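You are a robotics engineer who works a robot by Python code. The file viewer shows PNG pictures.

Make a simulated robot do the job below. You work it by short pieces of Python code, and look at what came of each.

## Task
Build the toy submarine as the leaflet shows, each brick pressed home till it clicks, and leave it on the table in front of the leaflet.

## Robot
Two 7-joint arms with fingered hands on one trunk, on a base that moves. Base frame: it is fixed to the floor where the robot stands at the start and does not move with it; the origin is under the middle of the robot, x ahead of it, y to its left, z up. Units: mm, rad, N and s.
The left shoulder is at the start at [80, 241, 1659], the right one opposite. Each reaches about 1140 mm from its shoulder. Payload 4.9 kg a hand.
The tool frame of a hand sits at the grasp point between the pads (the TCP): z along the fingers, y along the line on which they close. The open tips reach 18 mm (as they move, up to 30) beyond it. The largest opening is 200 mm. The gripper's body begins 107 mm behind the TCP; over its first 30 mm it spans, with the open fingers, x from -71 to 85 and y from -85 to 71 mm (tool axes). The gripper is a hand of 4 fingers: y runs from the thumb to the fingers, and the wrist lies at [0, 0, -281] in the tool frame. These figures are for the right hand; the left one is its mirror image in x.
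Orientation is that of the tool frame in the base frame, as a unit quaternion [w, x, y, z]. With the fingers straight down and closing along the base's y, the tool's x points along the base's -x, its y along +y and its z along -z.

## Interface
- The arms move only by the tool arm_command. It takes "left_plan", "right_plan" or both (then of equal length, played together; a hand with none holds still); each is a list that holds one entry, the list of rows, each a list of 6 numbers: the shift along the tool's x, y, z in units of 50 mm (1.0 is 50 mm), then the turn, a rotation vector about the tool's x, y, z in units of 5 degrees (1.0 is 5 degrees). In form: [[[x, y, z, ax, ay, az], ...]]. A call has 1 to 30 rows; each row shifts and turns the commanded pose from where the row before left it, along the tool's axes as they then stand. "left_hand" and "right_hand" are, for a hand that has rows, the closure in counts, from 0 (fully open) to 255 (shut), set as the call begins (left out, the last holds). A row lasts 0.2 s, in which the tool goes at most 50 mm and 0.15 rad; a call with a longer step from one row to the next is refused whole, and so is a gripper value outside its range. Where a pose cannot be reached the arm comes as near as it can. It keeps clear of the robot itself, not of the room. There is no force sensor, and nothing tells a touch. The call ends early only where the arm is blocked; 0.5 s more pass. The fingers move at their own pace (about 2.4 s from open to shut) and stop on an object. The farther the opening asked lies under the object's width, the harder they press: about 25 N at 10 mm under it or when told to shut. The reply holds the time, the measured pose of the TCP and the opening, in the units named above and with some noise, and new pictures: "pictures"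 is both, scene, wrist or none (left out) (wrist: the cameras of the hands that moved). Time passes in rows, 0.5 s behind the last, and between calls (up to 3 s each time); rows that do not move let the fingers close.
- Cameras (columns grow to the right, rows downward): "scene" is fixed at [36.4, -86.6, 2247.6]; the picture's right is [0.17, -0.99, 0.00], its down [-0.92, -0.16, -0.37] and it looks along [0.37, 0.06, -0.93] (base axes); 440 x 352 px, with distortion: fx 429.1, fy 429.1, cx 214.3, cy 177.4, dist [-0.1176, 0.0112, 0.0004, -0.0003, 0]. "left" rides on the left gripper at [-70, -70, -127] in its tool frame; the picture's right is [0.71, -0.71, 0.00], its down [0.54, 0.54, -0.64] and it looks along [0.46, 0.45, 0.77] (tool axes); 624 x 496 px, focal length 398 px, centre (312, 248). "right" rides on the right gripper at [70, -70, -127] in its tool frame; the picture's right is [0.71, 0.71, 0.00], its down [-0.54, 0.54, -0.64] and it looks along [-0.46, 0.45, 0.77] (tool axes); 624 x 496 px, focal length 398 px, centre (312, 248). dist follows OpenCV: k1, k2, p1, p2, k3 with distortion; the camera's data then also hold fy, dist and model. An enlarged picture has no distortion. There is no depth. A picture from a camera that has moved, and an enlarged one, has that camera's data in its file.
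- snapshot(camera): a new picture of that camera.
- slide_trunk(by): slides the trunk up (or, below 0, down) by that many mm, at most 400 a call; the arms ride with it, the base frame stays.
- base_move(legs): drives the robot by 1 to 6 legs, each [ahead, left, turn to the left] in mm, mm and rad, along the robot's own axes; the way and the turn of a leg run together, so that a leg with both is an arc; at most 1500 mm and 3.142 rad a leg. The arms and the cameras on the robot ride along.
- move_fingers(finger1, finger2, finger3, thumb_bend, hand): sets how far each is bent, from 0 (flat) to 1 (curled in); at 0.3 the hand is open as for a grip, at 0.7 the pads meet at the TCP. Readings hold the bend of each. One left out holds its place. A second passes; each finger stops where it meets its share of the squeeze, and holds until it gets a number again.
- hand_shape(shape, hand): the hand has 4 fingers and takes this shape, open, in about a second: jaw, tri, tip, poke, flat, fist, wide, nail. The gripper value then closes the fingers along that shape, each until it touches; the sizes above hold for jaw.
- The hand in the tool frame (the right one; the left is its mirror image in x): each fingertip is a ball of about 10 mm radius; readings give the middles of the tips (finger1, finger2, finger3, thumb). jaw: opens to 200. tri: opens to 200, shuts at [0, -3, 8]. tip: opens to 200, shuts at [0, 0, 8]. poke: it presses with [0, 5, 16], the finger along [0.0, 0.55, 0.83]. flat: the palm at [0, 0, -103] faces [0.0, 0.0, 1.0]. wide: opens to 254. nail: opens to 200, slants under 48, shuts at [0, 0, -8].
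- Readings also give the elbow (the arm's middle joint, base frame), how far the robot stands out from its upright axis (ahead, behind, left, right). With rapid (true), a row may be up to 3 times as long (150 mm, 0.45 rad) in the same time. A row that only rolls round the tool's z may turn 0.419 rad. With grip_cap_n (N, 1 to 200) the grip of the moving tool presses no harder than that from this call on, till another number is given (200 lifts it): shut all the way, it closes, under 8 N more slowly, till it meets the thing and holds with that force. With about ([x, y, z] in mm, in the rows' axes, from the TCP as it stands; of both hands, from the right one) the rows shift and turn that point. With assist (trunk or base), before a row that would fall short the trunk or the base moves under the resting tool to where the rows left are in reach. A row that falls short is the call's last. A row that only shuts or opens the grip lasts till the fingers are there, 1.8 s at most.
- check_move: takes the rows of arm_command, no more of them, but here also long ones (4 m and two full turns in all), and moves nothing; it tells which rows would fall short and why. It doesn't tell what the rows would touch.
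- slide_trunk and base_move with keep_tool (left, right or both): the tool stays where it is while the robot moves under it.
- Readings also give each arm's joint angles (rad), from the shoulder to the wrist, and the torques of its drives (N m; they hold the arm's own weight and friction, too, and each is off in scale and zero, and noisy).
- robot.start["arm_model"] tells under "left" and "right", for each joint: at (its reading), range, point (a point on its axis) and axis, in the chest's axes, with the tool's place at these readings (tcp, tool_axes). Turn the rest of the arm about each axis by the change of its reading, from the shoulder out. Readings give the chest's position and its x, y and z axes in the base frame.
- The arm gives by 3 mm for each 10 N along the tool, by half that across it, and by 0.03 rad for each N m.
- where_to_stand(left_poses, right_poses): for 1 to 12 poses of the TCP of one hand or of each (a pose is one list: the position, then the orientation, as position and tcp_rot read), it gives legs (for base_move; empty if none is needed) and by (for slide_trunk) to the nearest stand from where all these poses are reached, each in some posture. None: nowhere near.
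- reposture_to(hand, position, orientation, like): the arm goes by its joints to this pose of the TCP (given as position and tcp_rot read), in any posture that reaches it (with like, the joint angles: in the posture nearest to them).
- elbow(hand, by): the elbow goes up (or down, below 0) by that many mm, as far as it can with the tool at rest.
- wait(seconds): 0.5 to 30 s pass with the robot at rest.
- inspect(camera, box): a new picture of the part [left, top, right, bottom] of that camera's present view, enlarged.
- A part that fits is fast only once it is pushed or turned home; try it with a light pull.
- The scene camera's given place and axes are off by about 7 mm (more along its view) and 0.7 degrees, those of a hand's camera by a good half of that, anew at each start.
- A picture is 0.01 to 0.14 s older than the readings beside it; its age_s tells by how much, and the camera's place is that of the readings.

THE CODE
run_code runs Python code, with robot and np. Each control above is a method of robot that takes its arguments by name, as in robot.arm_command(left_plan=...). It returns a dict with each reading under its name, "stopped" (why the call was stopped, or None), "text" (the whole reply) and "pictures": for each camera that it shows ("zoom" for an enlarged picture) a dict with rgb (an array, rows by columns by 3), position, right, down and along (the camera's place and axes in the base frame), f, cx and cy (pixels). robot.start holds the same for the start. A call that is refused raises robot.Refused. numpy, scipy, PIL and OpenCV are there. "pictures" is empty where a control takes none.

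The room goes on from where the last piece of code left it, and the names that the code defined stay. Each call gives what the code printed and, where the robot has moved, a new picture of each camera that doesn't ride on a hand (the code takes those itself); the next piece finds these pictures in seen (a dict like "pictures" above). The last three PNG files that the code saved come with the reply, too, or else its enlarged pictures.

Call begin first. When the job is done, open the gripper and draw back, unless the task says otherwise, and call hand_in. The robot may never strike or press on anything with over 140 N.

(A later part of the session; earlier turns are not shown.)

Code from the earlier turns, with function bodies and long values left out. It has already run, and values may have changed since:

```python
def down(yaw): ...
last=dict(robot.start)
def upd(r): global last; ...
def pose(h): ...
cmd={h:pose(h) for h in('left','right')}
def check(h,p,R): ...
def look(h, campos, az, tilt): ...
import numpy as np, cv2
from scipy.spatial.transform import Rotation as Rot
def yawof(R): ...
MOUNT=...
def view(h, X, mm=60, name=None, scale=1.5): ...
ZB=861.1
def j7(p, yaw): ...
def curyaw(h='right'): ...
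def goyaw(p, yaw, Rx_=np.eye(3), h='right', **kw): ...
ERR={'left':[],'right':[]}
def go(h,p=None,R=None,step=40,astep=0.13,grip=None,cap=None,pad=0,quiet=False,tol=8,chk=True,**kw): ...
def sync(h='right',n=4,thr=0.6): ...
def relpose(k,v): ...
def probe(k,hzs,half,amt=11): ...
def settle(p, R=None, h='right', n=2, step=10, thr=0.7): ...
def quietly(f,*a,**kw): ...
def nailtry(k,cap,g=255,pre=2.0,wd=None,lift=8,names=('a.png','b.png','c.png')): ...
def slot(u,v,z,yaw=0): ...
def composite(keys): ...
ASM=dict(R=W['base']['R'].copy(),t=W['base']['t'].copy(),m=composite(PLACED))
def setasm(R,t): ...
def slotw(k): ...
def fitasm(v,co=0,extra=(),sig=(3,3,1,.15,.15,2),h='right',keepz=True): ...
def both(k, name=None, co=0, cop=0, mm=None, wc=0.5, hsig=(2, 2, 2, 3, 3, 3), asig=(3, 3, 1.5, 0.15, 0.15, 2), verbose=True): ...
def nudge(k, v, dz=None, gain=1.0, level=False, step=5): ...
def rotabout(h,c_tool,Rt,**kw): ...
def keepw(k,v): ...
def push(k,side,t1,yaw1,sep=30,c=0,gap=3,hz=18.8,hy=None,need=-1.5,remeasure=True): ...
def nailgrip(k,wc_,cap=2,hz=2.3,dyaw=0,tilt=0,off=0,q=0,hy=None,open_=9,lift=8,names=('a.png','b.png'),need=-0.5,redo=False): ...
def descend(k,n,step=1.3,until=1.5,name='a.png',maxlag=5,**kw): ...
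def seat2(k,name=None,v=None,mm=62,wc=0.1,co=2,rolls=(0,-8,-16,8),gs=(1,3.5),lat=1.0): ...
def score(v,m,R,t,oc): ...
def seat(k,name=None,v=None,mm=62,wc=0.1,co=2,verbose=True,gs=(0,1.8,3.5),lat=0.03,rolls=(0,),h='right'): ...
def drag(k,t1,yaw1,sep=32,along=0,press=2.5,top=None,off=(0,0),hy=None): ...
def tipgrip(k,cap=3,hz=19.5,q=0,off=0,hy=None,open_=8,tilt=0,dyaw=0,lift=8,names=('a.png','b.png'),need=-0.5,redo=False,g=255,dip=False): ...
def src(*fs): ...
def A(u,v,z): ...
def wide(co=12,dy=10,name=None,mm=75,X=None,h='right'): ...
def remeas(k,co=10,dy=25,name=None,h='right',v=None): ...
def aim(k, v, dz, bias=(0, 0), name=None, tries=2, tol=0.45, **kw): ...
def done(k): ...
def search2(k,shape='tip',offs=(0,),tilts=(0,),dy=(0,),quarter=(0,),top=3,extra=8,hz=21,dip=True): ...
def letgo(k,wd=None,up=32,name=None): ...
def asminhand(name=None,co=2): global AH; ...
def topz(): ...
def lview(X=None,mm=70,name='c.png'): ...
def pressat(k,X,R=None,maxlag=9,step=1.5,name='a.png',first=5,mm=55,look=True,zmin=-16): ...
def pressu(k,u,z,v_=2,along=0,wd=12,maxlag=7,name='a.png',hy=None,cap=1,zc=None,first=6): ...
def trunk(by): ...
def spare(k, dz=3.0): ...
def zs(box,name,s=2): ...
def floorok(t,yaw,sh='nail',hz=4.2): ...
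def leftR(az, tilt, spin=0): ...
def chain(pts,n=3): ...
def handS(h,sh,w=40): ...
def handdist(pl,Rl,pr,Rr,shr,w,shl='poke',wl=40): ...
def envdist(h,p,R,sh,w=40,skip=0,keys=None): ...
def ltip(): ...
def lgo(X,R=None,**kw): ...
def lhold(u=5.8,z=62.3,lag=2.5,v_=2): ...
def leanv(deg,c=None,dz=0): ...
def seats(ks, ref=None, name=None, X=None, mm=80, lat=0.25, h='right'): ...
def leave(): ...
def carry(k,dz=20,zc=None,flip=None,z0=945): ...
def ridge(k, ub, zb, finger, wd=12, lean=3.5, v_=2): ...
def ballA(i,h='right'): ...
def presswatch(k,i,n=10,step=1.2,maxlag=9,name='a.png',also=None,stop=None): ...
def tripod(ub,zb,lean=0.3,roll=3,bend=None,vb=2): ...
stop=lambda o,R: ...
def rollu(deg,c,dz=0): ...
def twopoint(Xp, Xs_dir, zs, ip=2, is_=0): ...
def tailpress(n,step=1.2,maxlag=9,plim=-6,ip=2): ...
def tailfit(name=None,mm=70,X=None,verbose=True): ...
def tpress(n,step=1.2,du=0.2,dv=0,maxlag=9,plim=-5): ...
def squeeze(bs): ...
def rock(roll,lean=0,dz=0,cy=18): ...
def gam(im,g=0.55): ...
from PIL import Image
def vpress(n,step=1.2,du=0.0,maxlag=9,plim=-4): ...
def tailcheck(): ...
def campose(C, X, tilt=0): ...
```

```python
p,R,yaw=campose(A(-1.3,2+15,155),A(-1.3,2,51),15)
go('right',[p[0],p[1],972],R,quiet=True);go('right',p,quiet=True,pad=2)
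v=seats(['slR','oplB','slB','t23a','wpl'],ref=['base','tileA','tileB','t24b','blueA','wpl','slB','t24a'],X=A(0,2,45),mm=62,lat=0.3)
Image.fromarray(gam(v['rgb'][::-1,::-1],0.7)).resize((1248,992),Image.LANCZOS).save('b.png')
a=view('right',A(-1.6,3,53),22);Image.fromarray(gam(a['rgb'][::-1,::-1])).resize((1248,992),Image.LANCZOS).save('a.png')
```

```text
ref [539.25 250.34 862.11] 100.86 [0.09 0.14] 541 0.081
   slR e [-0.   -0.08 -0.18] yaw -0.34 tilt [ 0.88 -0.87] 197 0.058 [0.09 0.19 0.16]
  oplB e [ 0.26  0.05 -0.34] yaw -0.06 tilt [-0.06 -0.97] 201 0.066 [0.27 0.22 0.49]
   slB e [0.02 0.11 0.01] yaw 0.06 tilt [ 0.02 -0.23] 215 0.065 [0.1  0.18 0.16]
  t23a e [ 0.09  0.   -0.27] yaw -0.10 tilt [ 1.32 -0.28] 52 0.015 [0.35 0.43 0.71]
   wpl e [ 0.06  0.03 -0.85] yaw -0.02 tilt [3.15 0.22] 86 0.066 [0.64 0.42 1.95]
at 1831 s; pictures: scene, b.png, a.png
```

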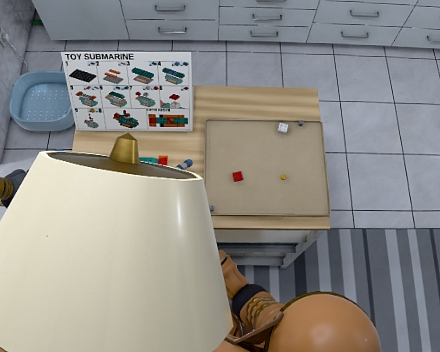

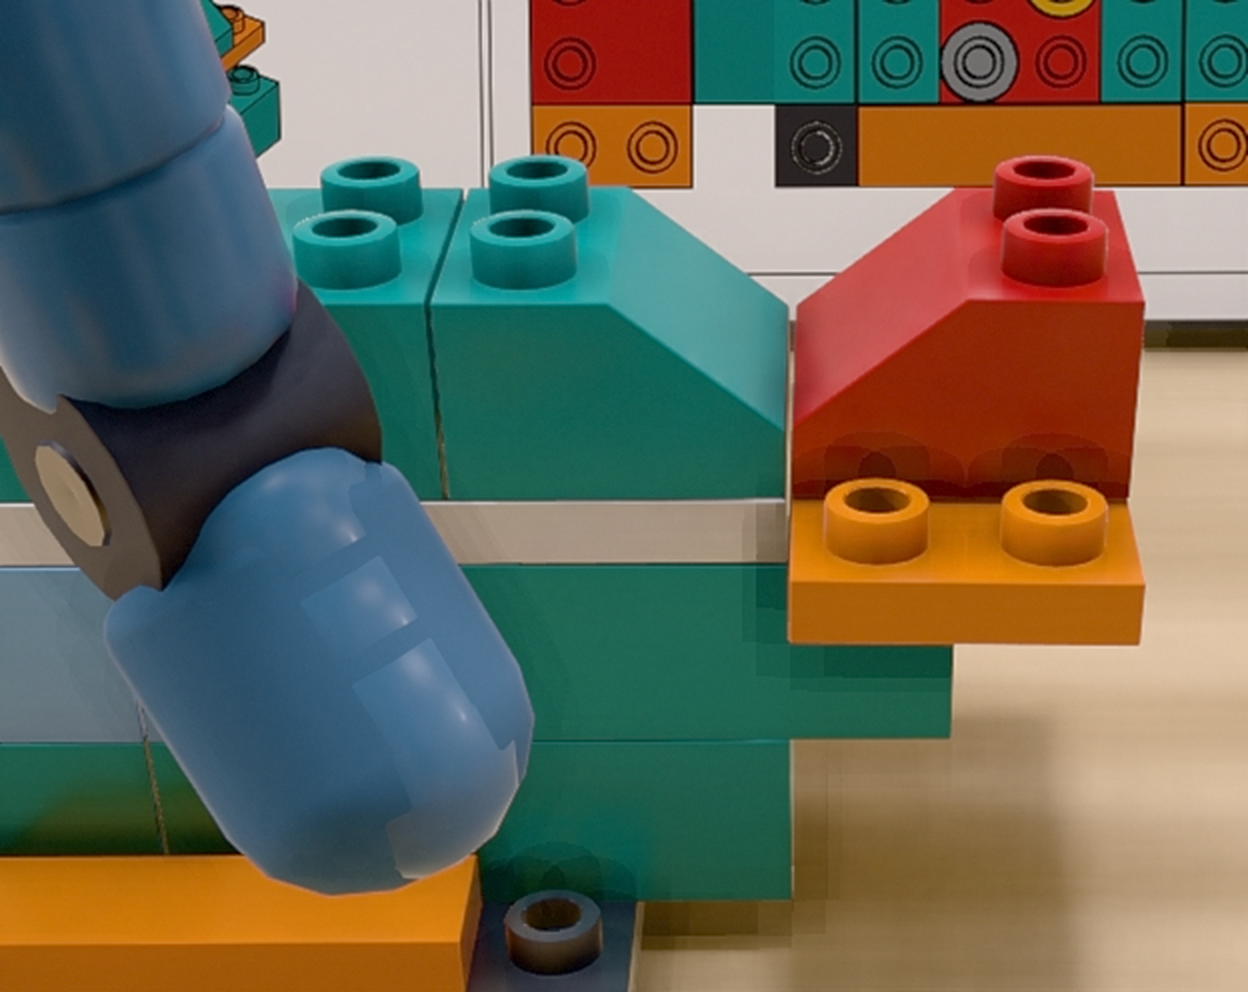

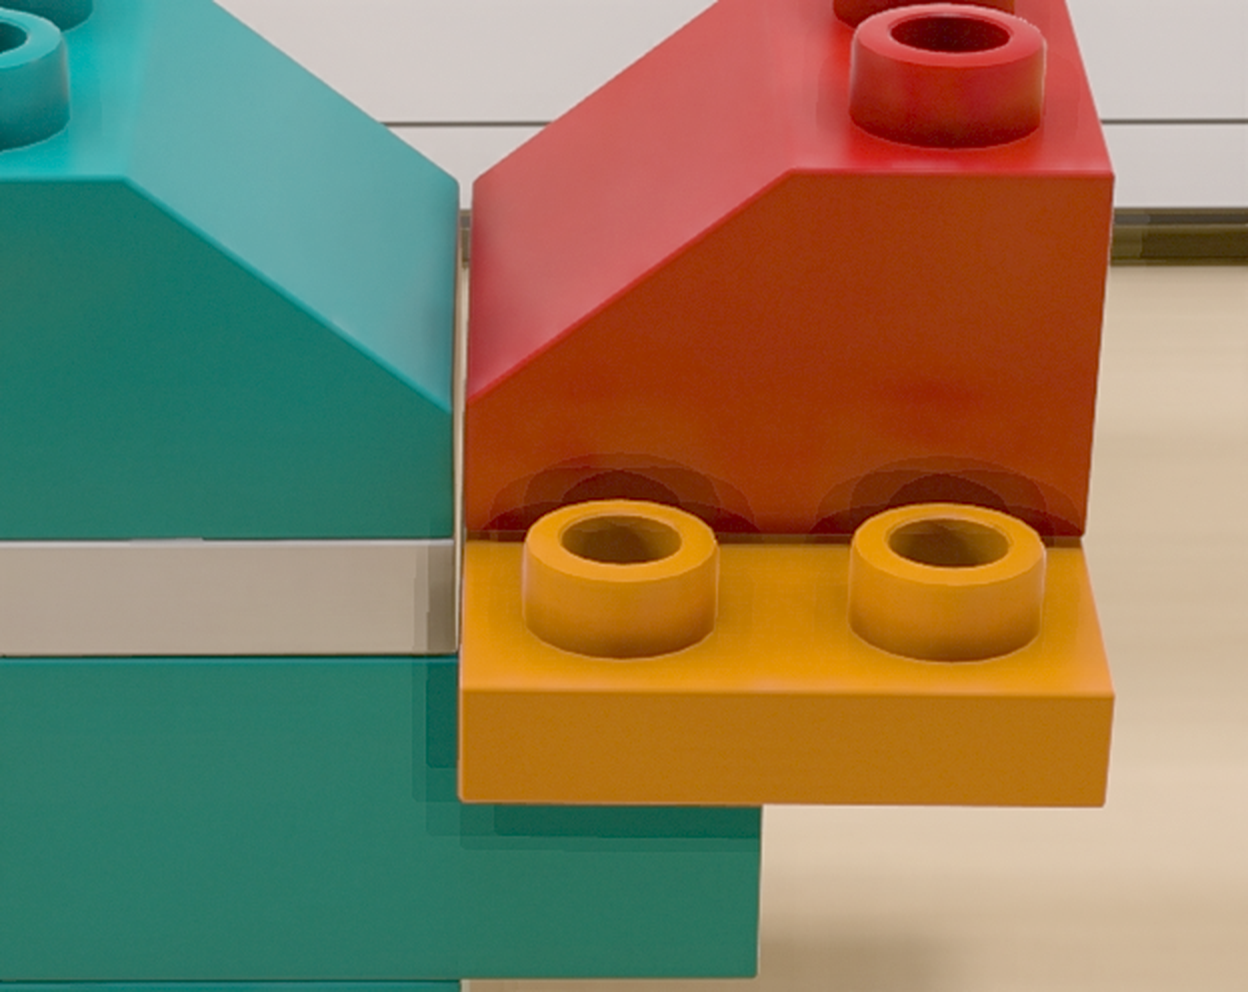

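```python
p=cmd['right'][0];go('right',[p[0],p[1],980],quiet=True)
go('right',A(-0.3,2,125),down(yawof(ASM['R'])-180),quiet=True)
upd(robot.move_fingers(finger1=0.598,finger2=0.1,finger3=0.595,thumb_bend=0.1,hand='right'));upd(robot.wait(seconds=3));print(last['right_fingertips'])
Xp=A(-2.58,2.42,83.3);p,R=twopoint(Xp,A(2,2,81),81.3)
go('right',p+[0,0,16],R,step=20,quiet=True);settle(p+[0,0,5],R)
o=tailfit('a.png');print(ballA(2),ballA(0));lview(A(-1,2,55),55)
```

```text
[[36.7, -0.1, 8.8], [-0.7, 138.0, -9.3], [-37.5, 0.0, 7.8], [0.0, -147.2, -13.9]]
slR [0.07 0.09 0.14] [ 0.69 -1.45] 135 0.05 | oplB [-0.09  0.01 -0.26] [-0.36 -0.84] 207 0.054 | asm [539.9 250.6] 100.8 [0.23 0.27] 0.074
[-2.56  2.28 88.92] [ 2.06  1.89 87.09]
at 1840 s; pictures: scene, a.png, c.png
```

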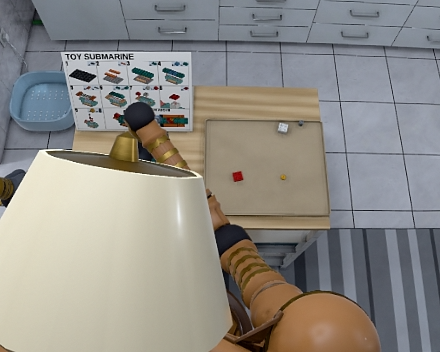

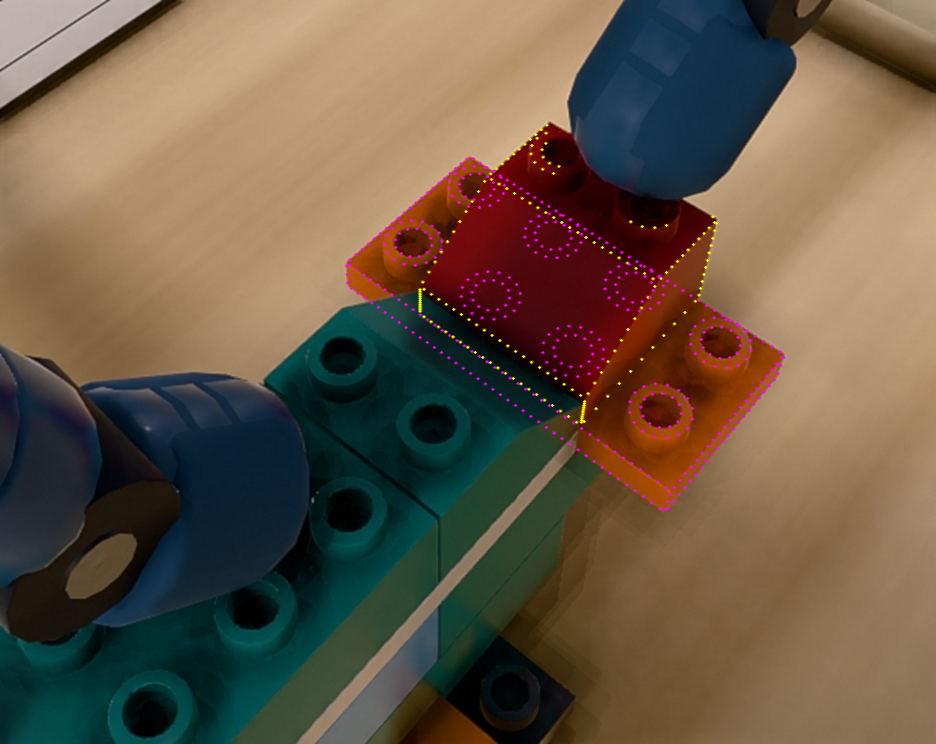

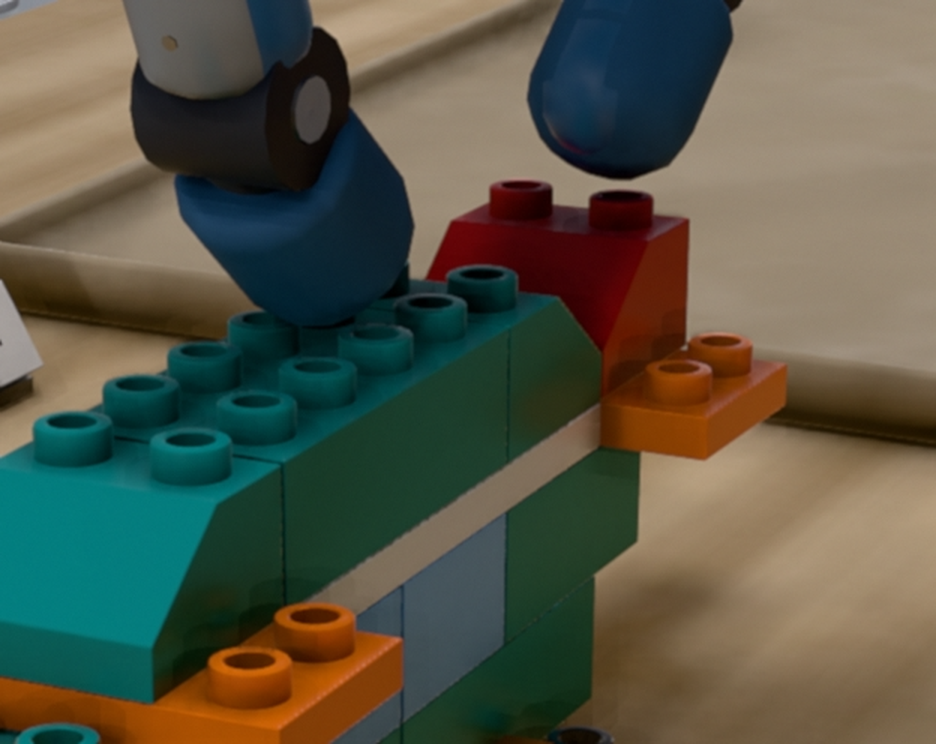

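```python
go('right',cmd['right'][0]+ASM['R']@np.array([-0.5,1.8,-5]),quiet=True)
vpress(7,1.0,du=0.6,maxlag=6,plim=-2.3);print(last['right_fingertips'])
```

```text
e [-0.6  0.4  2.1] rot [-0.1  0.1 -0.3] [-2.65  2.28 83.24] [ 1.96  2.05 83.29]
slR [-0.    0.06  0.13] [ 0.47 -1.39] 126 0.054 | oplB [-0.04  0.07 -0.18] [-0.39 -0.87] 205 0.052 | asm [538. 251.] 102.9 [2.35 0.73] 0.062
e [-1.   0.6  0.2] rot [ 0.  -0.1 -0.2] [-2.24  2.06 81.54] [ 1.93  1.96 81.99]
slR [-0.25 -0.11 -0.14] [ 0.11 -1.04] 87 0.077 | oplB [-0.07  0.02 -0.3 ] [-0.33 -0.93] 211 0.048 | asm [536.3 250.6] 104.7 [1.95 0.75] 0.069
e [-2.4  0.7  3.6] rot [ 0.   0.  -0.4] [-2.63  2.19 82.8 ] [ 1.85  1.82 83.69]
slR [ 0.35 -0.13 -0.38] [ 0.2  -2.02] 127 0.102 | oplB [ 0.68 -0.06 -0.58] [-0.76 -1.92] 195 0.064 | asm [536.3 252. ] 108.1 [2.37 1.24] 0.078
e [-1.9  1.   2.3] rot [ 0.  -0.1 -0.4] [-2.81  2.81 80.44] [ 1.98  2.03 80.87]
slR [0.21 0.06 0.1 ] [ 0.33 -1.74] 144 0.059 | oplB [-0.03  0.04 -0.28] [-0.29 -0.91] 215 0.059 | asm [536.  252.4] 109.2 [0.08 0.3 ] 0.067
e [-0.3 -0.   2.4] rot [-0.1 -0.4 -0.3] [-2.5   3.   80.01] [ 1.89  2.   80.6 ]
slR [0.18 0.17 0.22] [ 0.03 -2.68] 140 0.069 | oplB [-0.03 -0.03 -0.27] [-0.64 -2.05] 200 0.053 | asm [535.9 251.6] 112.3 [0.13 0.26] 0.069
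e [ 1.4 -1.3  2.8] rot [-0.3 -0.6 -0.4] [-2.    3.31 79.25] [ 1.97  2.03 79.25]
slR [0.12 0.13 0.09] [ 0.45 -4.1 ] 117 0.052 | oplB [ 0.04 -0.04 -0.48] [-0.17 -3.87] 194 0.05 | asm [535.2 251.4] 112.9 [0.1  0.29] 0.066
[[32.8, -0.8, 8.1], [-0.7, 138.0, -9.3], [-34.0, -2.4, 8.2], [0.1, -138.1, -11.1]]
at 1848 s; pictures: scene, a.png, c.png
```

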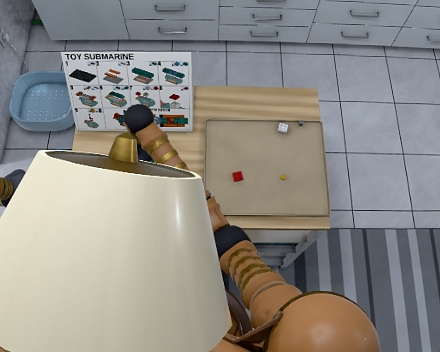

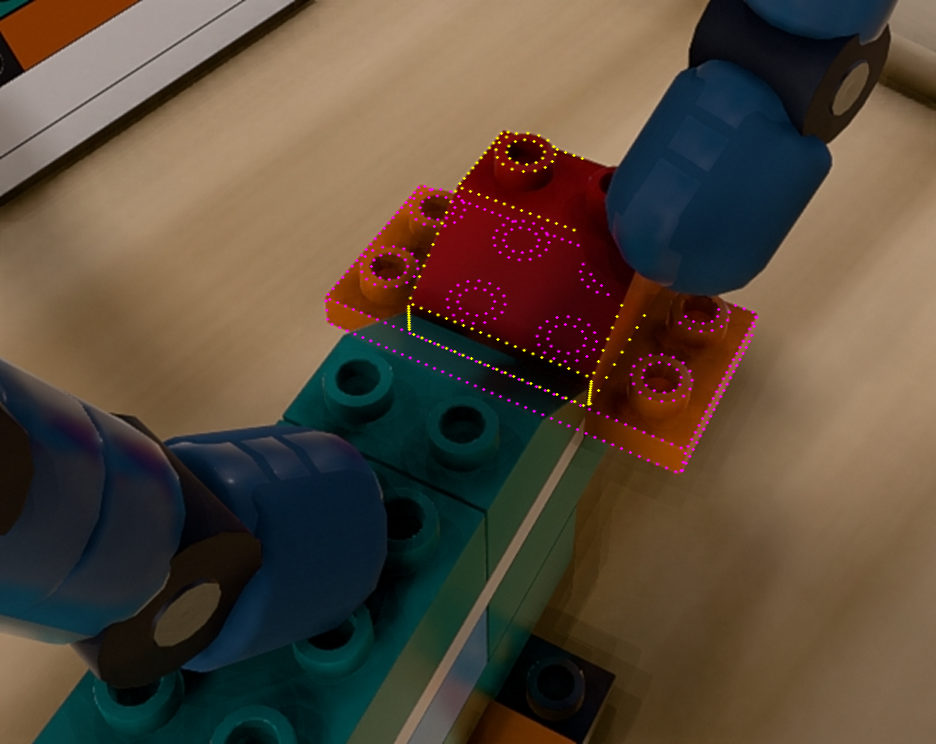

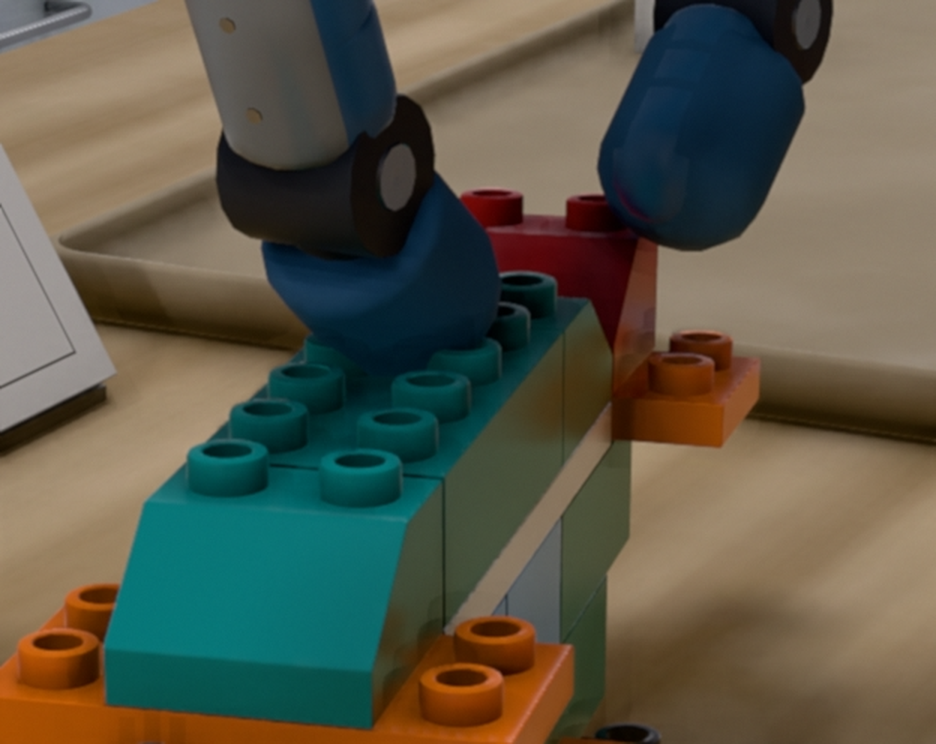

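```python
go('right',cmd['right'][0]+[0,0,36],step=48,quiet=True,tol=30)
wide(co=8,dy=4,X=A(0,2,55))
upd(robot.move_fingers(finger1=0.325,finger2=0.625,finger3=0.0,thumb_bend=0.625,hand='right'));upd(robot.wait(seconds=2.5))
def sidecheck(far=False):
    p,R,yaw=campose(A(-2,2+15,155),A(-2,2,51),15)
    go('right',[p[0],p[1],max(972,cmd['right'][0][2])],R,quiet=True);go('right',p,quiet=True,pad=2)
    v=seats(['slR','oplB','slB'],ref=['base','tileA','tileB','t24b','blueA','wpl','slB','t24a'],X=A(0,2,45),mm=62,lat=0.3)
    a=view('right',A(-1.6,3,55),22);Image.fromarray(gam(a['rgb'][::-1,::-1])).resize((1248,992),Image.LANCZOS).save('a.png')
p,R,yaw=campose(A(-2,2+15,155),A(-2,2,51),15);print(p,[(p+R@np.array(f))-[0,0,ZB] for f in last['right_fingertips']]);check('right',p,R)
```

```text
asm [533.6  252.29 861.91] 112.82 [-0.12  0.15] 1159 0.099 sc 0.94
[466.68 136.43 916.53] [array([374.76, 177.93,  28.86]), array([479.21, 165.28,  53.24]), array([591.18,  81.03,  90.67]), array([457.95, 109.94,  42.75])]
every row is in reach
right fingertips at the last pose, as now bent (base frame): [[374.0, 178.0, 890.0], [479.0, 165.0, 915.0], [590.0, 81.0, 952.0], [457.0, 110.0, 904.0]]
at 1852 s; pictures: scene, 4091_zoom.png
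```

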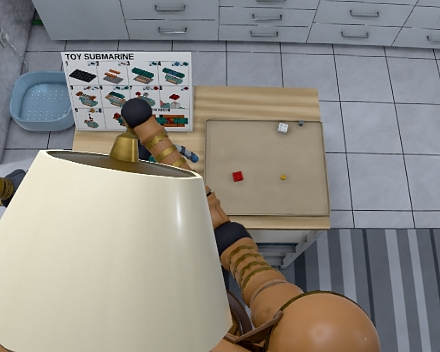

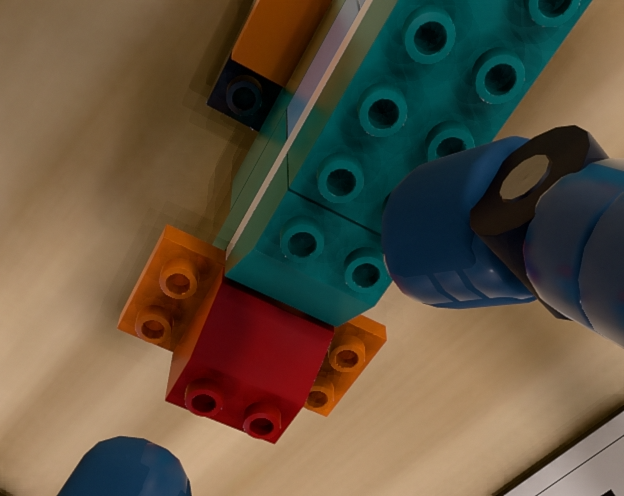

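```python
def sidecheck():
    p,R,yaw=campose(A(-1.3,2+15,155),A(-1.3,2,51),15)
    go('right',[p[0],p[1],max(972,cmd['right'][0][2])],R,quiet=True);go('right',p,quiet=True,pad=2)
    v=seats(['slR','oplB','slB'],ref=['base','tileA','tileB','t24b','blueA','wpl','slB','t24a'],X=A(0,2,45),mm=62,lat=0.3)
    a=view('right',A(-1.6,3,55),22);Image.fromarray(gam(a['rgb'][::-1,::-1])).resize((1248,992),Image.LANCZOS).save('a.png')
upd(robot.move_fingers(finger2=0.55,thumb_bend=0.55,hand='right'))
sidecheck()
```

```text
ref [531.61 252.47 862.34] 112.96 [0.14 0.25] 534 0.085
   slR e [-0.26 -0.01 -0.27] yaw -0.11 tilt [ 0.38 -3.38] 214 0.052 [0.09 0.16 0.17]
  oplB e [ 0.04 -0.02 -0.52] yaw -0.31 tilt [ 0.06 -3.39] 151 0.076 [0.27 0.3  0.46]
   slB e [0.04 0.1  0.01] yaw 0.15 tilt [-0.01 -0.26] 211 0.072 [0.09 0.19 0.15]
at 1856 s; pictures: scene, a.png
```

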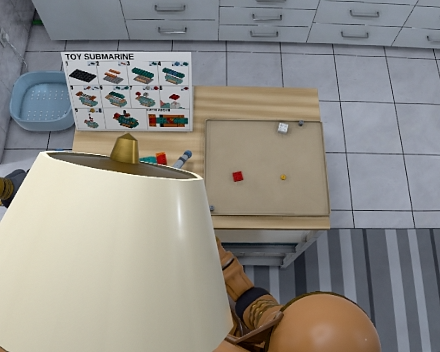

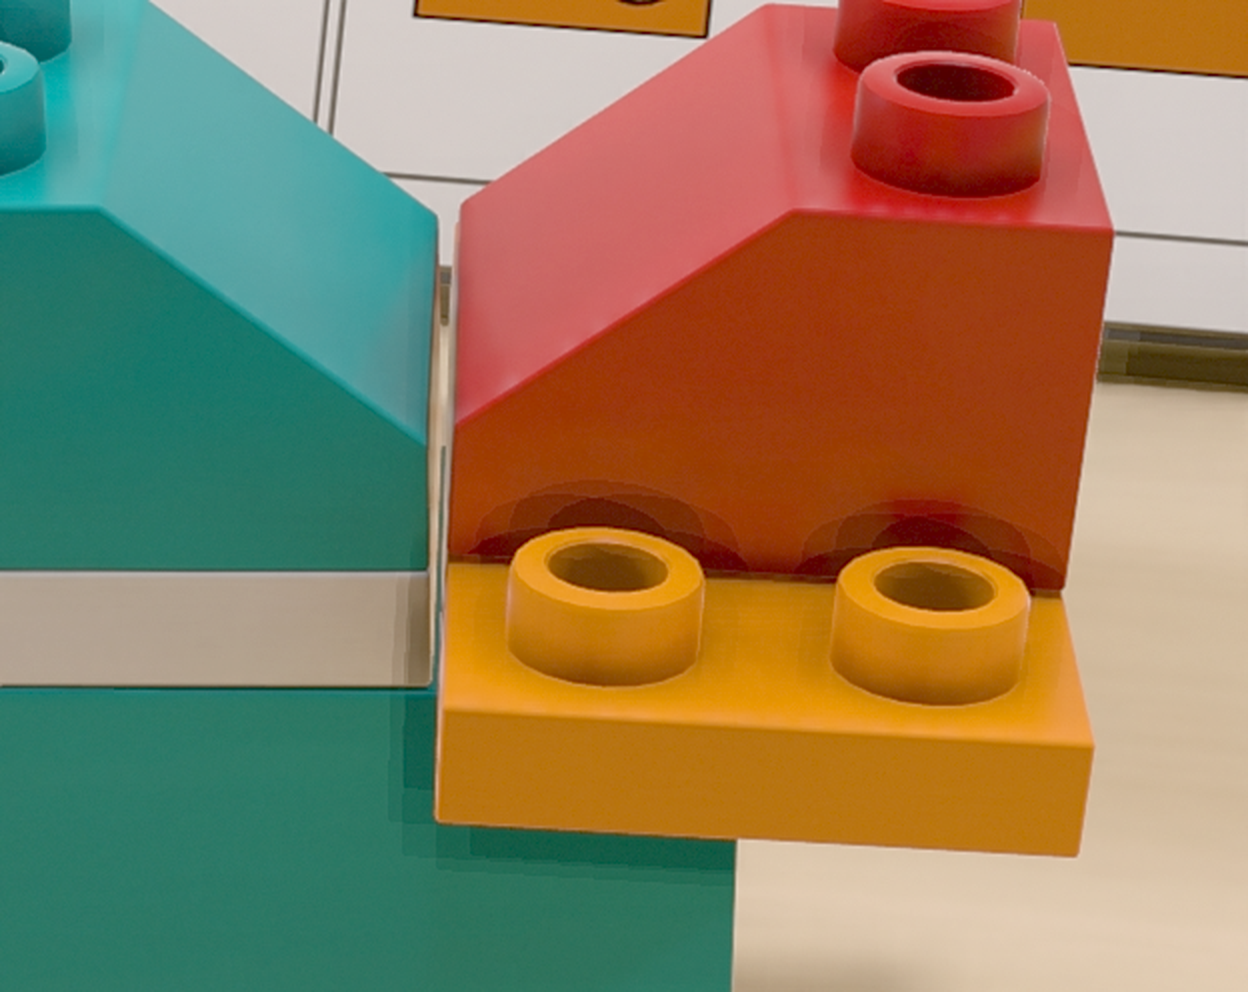

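```python
p=cmd['right'][0];go('right',[p[0],p[1],978],quiet=True)
upd(robot.move_fingers(finger1=0.33,finger2=0.63,thumb_bend=0.63,hand='right'));upd(robot.wait(seconds=2))
ay=yawof(ASM['R']);R=Rot.from_rotvec(ASM['R']@np.radians([0,-9,0])).as_matrix()@down(ay-180);p=A(-1.45,2,65)-R@[0,0,8]
go('right',p+[0,0,46],R,quiet=True);wide(co=5,dy=3,X=A(0,2,55))
tripod(-1.42,65,lean=-9,roll=0.3)
o=tailfit('a.png');print(ballA(1),ballA(3),ballA(0));lview(A(-1,2,55),55)
```

```text
asm [533.86 252.04 861.43] 112.91 [-0.04  0.12] 1232 0.092 sc 0.93
[ 4.88  2.02 84.29] [-1.42  0.32 67.81] [-1.47  3.7  68.13]
slR [-0.19 -0.05 -0.08] [ 0.3  -4.27] 166 0.058 | oplB [ 0.07 -0.1   0.11] [ 1.03 -3.32] 26 0.03 | asm [533.1 252. ] 112.8 [0.02 0.25] 0.071
[-1.44  0.27 67.81] [-1.49  3.64 68.13] [ 4.86  1.95 84.29]
at 1866 s; pictures: scene, a.png, c.png
```

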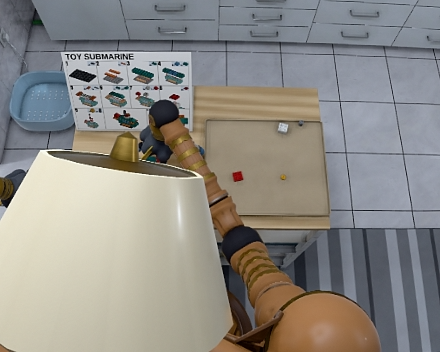

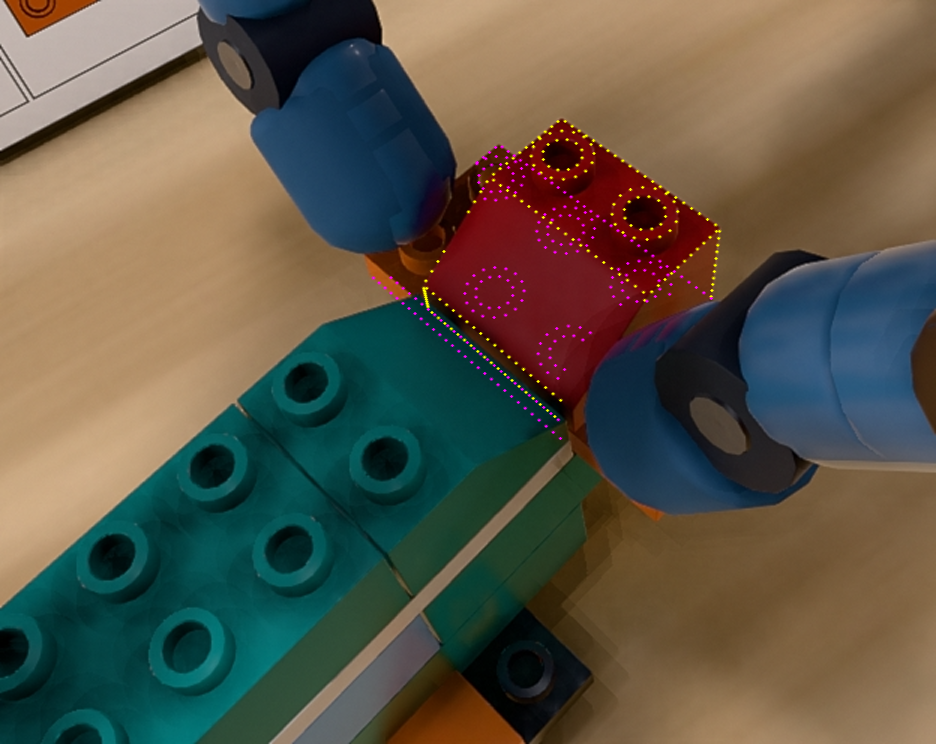

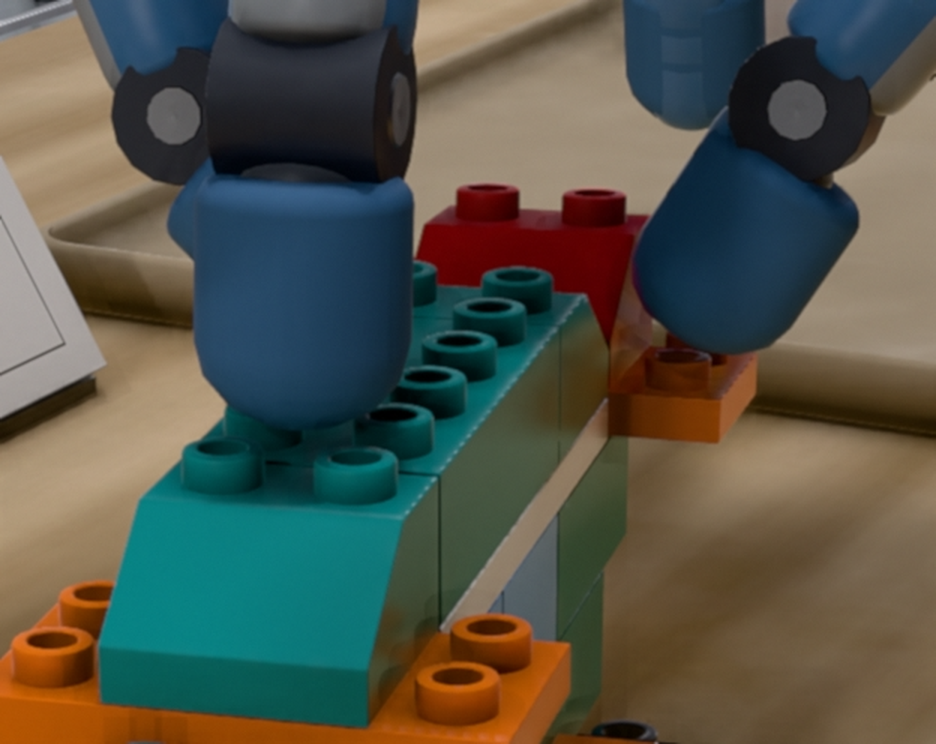

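```python
go('right',cmd['right'][0]+ASM['R']@np.array([1.2,0.3,-2]),quiet=True)
tpress(8,step=1.2,du=0.1,maxlag=7.5,plim=-7);print(last['right_fingertips'])
```

```text
e [ 1.2 -1.4  2.4] rot [-0.3 -0.2  0.1] [-1.27  0.27 66.16] [-1.32  3.64 66.39] [ 5.03  1.96 82.71]
slR [0.24 0.04 0.49] [ 1.38 -1.48] 159 0.061 | oplB [-0.03  0.02  0.85] [2.9  0.01] 29 0.042 | asm [533.3 252.6] 112.9 [0.23 0.34] 0.068
e [ 0.8 -1.3  3.6] rot [-0.3 -0.1 -0. ] [-1.32  0.31 65.38] [-1.36  3.69 66.36] [ 4.99  1.98 82.53]
slR [-0.11 -0.21 -0.01] [ 1.37 -1.27] 154 0.07 | oplB [ 0.07 -0.11  0.23] [ 1.34 -0.62] 27 0.042 | asm [533.5 253. ] 112.8 [0.36 0.42] 0.07
e [ 0.7 -0.6  3.7] rot [-0.4 -0.4  0.1] [-1.3   0.41 66.32] [-1.35  3.81 65.13] [ 5.    2.14 82.2 ]
slR [ 0.14 -0.01  0.36] [ 1.43 -1.41] 162 0.054 | oplB [ 0.07 -0.04  0.21] [ 1.27 -0.39] 27 0.056 | asm [532.6 252.3] 112.9 [0.06 0.34] 0.071
e [ 0.2 -2.4  4. ] rot [-0.6 -0.4  0. ] [-1.35  0.29 64.36] [-1.29  3.65 64.2 ] [ 4.99  1.95 81.24]
slR [ 0.04 -0.09  0.26] [ 1.46 -1.17] 159 0.064 | oplB [ 0.07 -0.12  0.26] [ 1.49 -0.81] 27 0.068 | asm [533.2 252.4] 113.1 [0.17 0.38] 0.072
e [ 0.2 -2.   5.6] rot [-0.6 -0.4  0. ] [-1.26  0.25 65.6 ] [-1.32  3.61 63.57] [ 4.95  1.91 80.38]
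slR [ 0.18 -0.06  0.39] [ 1.5  -1.49] 160 0.073 | oplB [ 0.06 -0.1   0.23] [ 1.46 -0.58] 28 0.05 | asm [533.3 252.5] 113.0 [0.21 0.4 ] 0.073
e [ 0.2 -3.7  5.6] rot [-0.6 -0.5  0. ] [-1.33  0.23 64.61] [-1.3   3.69 64.83] [ 5.03  1.92 81.69]
slR [ 0.   -0.21  0.25] [ 1.99 -1.22] 162 0.066 | oplB [ 0.2  -0.16 -0.49] [-0.36 -1.51] 29 0.075 | asm [534.3 252.1] 112.9 [0.02 0.37] 0.074
e [ 1.6 -4.7  8.1] rot [-0.6 -0.5  0. ] [-1.11  0.27 65.52] [-1.18  3.72 64.02] [ 5.16  1.95 80.86]
slR [-0.05 -0.19  0.09] [ 1.55 -1.34] 163 0.078 | oplB [ 0.06 -0.15  0.27] [ 1.74 -0.3 ] 35 0.063 | asm [533.6 253.2] 113.1 [0.02 0.32] 0.074
[[102.6, -1.7, 9.0], [1.0, 25.0, 7.8], [-140.4, 0.2, -9.9], [-0.1, -30.2, 8.8]]
at 1872 s; pictures: scene, a.png, c.png
```

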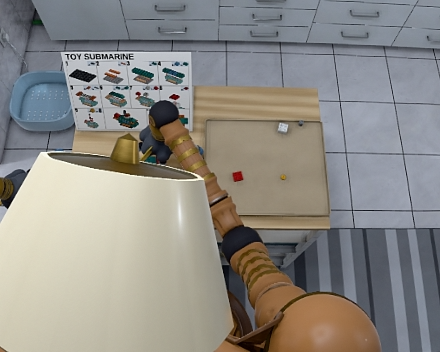

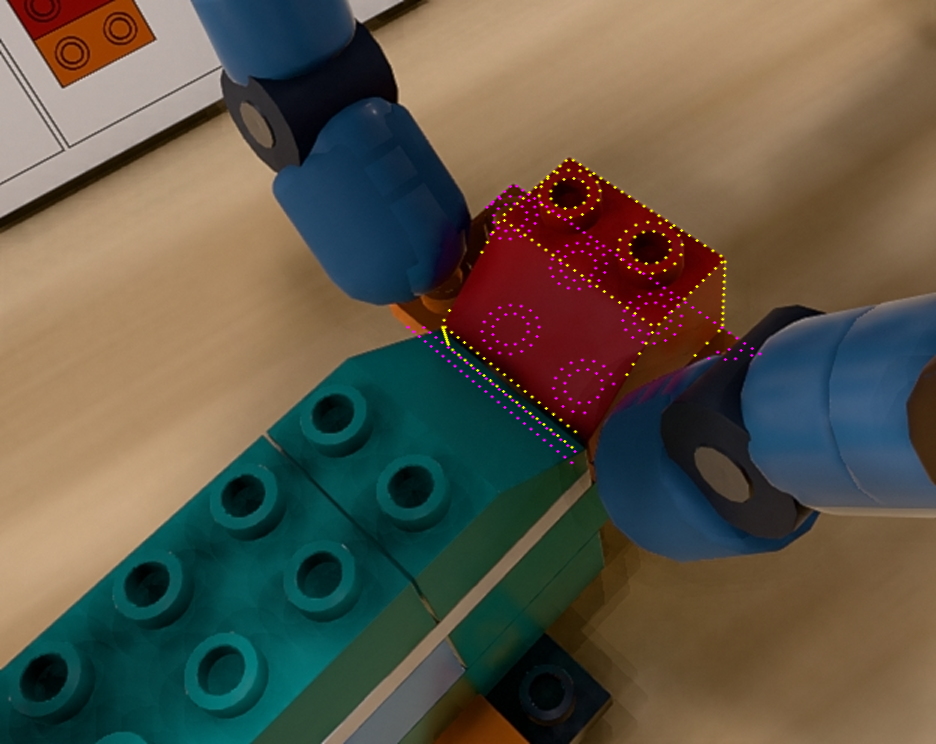

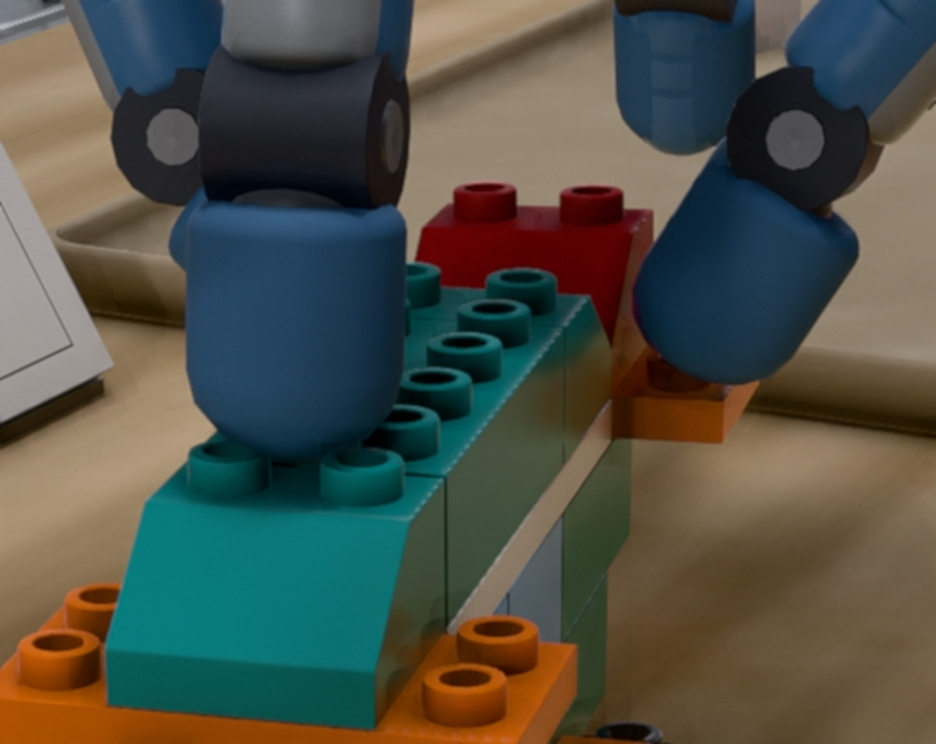

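```python
go('right',cmd['right'][0]+ASM['R']@np.array([0,-2,1.5]),quiet=True,tol=30)
for i in range(3):
    o=rock(-0.7,0,0,cy=25)
    if o['slR'][1][0]<0.6:break
lview(A(-1,2,55),55);print(last['right_fingertips'])
```

```text
e [ 0.9 -1.   7.1] rot [ 0.1 -0.4  0. ] [-1.25  0.27 66.72] [-1.24  3.7  64.07] [ 5.12  1.97 82.2 ]
slR [-0.25 -0.23 -0.39] [ 0.39 -1.09] 154 0.075 | oplB [ 0.03 -0.02 -0.25] [-0.49 -1.01] 32 0.05 | asm [532.9 253.2] 113.9 [-0.04  0.27] 0.075
[[104.1, -0.6, 8.1], [1.0, 26.7, 6.8], [-140.4, 0.2, -9.9], [0.7, -28.2, 9.1]]
at 1873 s; pictures: scene, a.png, c.png
```

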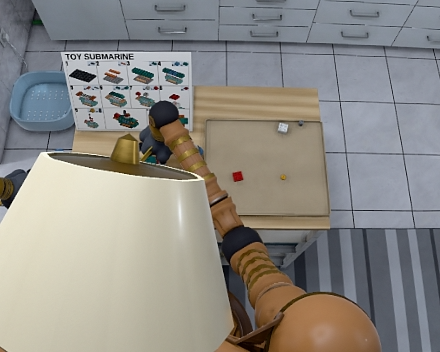

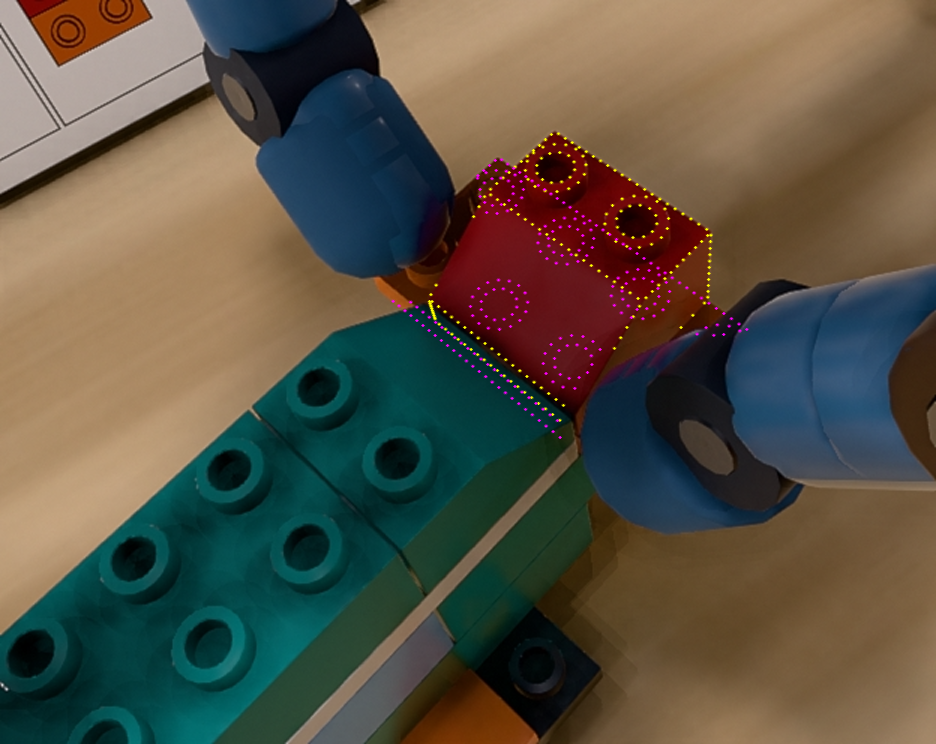

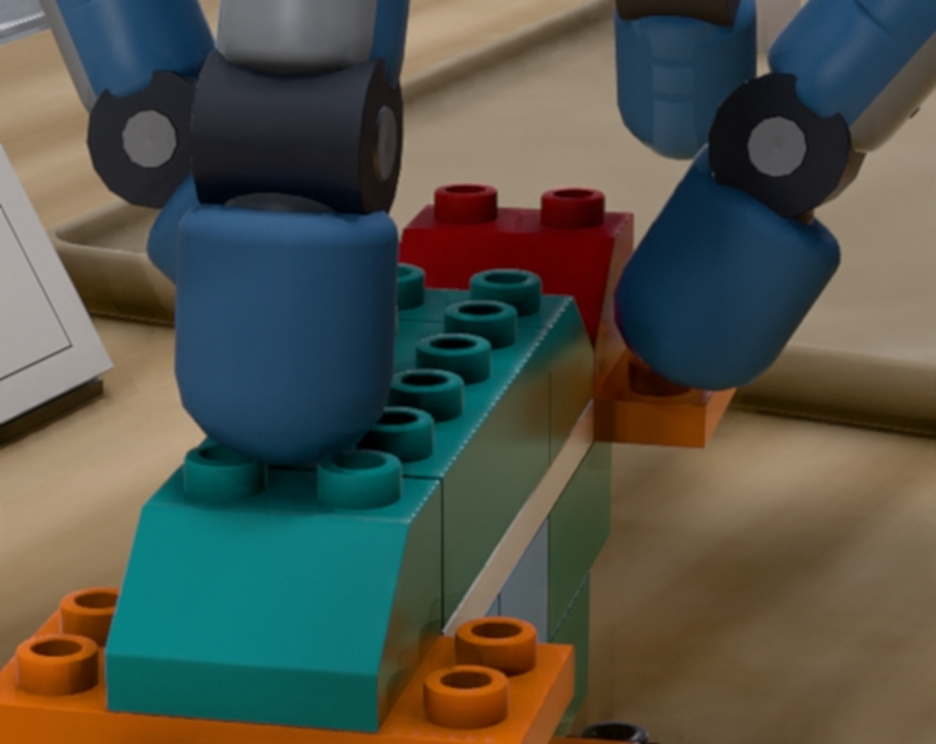

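```python
go('right',cmd['right'][0]+[0,0,45],step=48,quiet=True,tol=30)
upd(robot.move_fingers(finger2=0.55,thumb_bend=0.55,hand='right'))
go('right',cmd['right'][0]+[0,0,5],quiet=True);wide(co=5,dy=3,X=A(0,2,55))
sidecheck()
```

```text
asm [533.01 252.67 861.35] 116.28 [-0.07  0.29] 1360 0.102 sc 0.94
ref [532.53 251.83 861.77] 116.25 [0.   0.31] 520 0.091
   slR e [-0.01 -0.08 -0.06] yaw -0.33 tilt [ 0.85 -0.74] 192 0.066 [0.1  0.17 0.19]
  oplB e [ 0.24  0.06 -0.22] yaw 0.00 tilt [ 0.5  -0.82] 170 0.058 [0.26 0.29 0.44]
   slB e [ 0.04  0.05 -0.02] yaw 0.09 tilt [ 0.02 -0.27] 214 0.065 [0.09 0.2  0.15]
at 1878 s; pictures: scene, a.png
```

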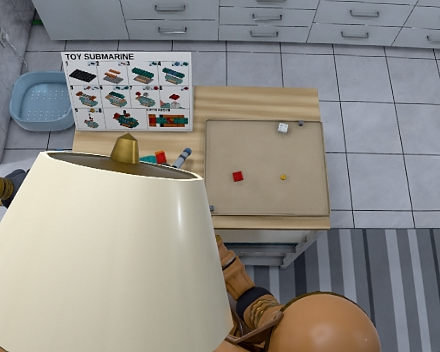

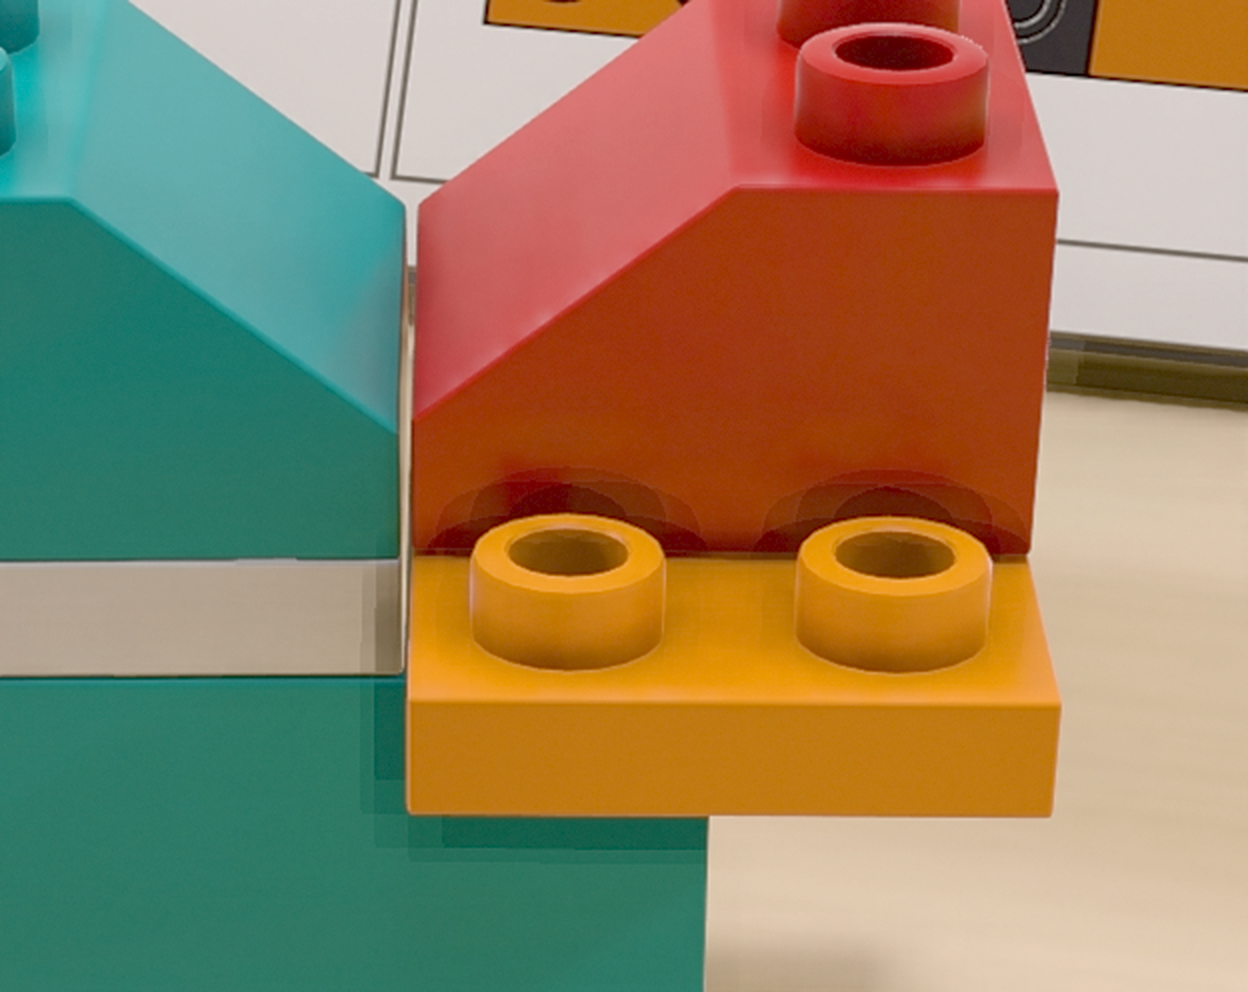

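```python
p=cmd['right'][0];go('right',[p[0],p[1],978],quiet=True)
upd(robot.move_fingers(finger1=0.33,finger2=0.61,thumb_bend=0.63,hand='right'));upd(robot.wait(seconds=2))
ay=yawof(ASM['R']);R=Rot.from_rotvec(ASM['R']@np.radians([-2.5,-9.3,0])).as_matrix()@down(ay-180);p=A(-1.45,2,66)-R@[0,0,8]
go('right',p+[0,0,46],R,quiet=True);wide(co=5,dy=3,X=A(0,2,55))
tripod(-1.4,67,lean=-9.0,roll=-2.5,vb=1.85)
o=tailfit('a.png');print(ballA(1),ballA(3),ballA(0));lview(A(-1,2,55),55)
```

```text
asm [533.08 252.37 861.26] 116.19 [-0.09  0.29] 1241 0.091 sc 0.94
[ 4.92  2.13 84.49] [-1.35  0.1  70.19] [-1.36  3.73 67.81]
slR [-0.11 -0.17 -0.11] [ 0.93 -1.22] 159 0.061 | oplB [0.04 0.01 0.09] [ 0.6  -0.96] 51 0.043 | asm [533.5 252.5] 116.2 [0.02 0.26] 0.069
[-1.33  0.08 70.19] [-1.34  3.7  67.81] [ 4.94  2.1  84.49]
at 1887 s; pictures: scene, a.png, c.png
```

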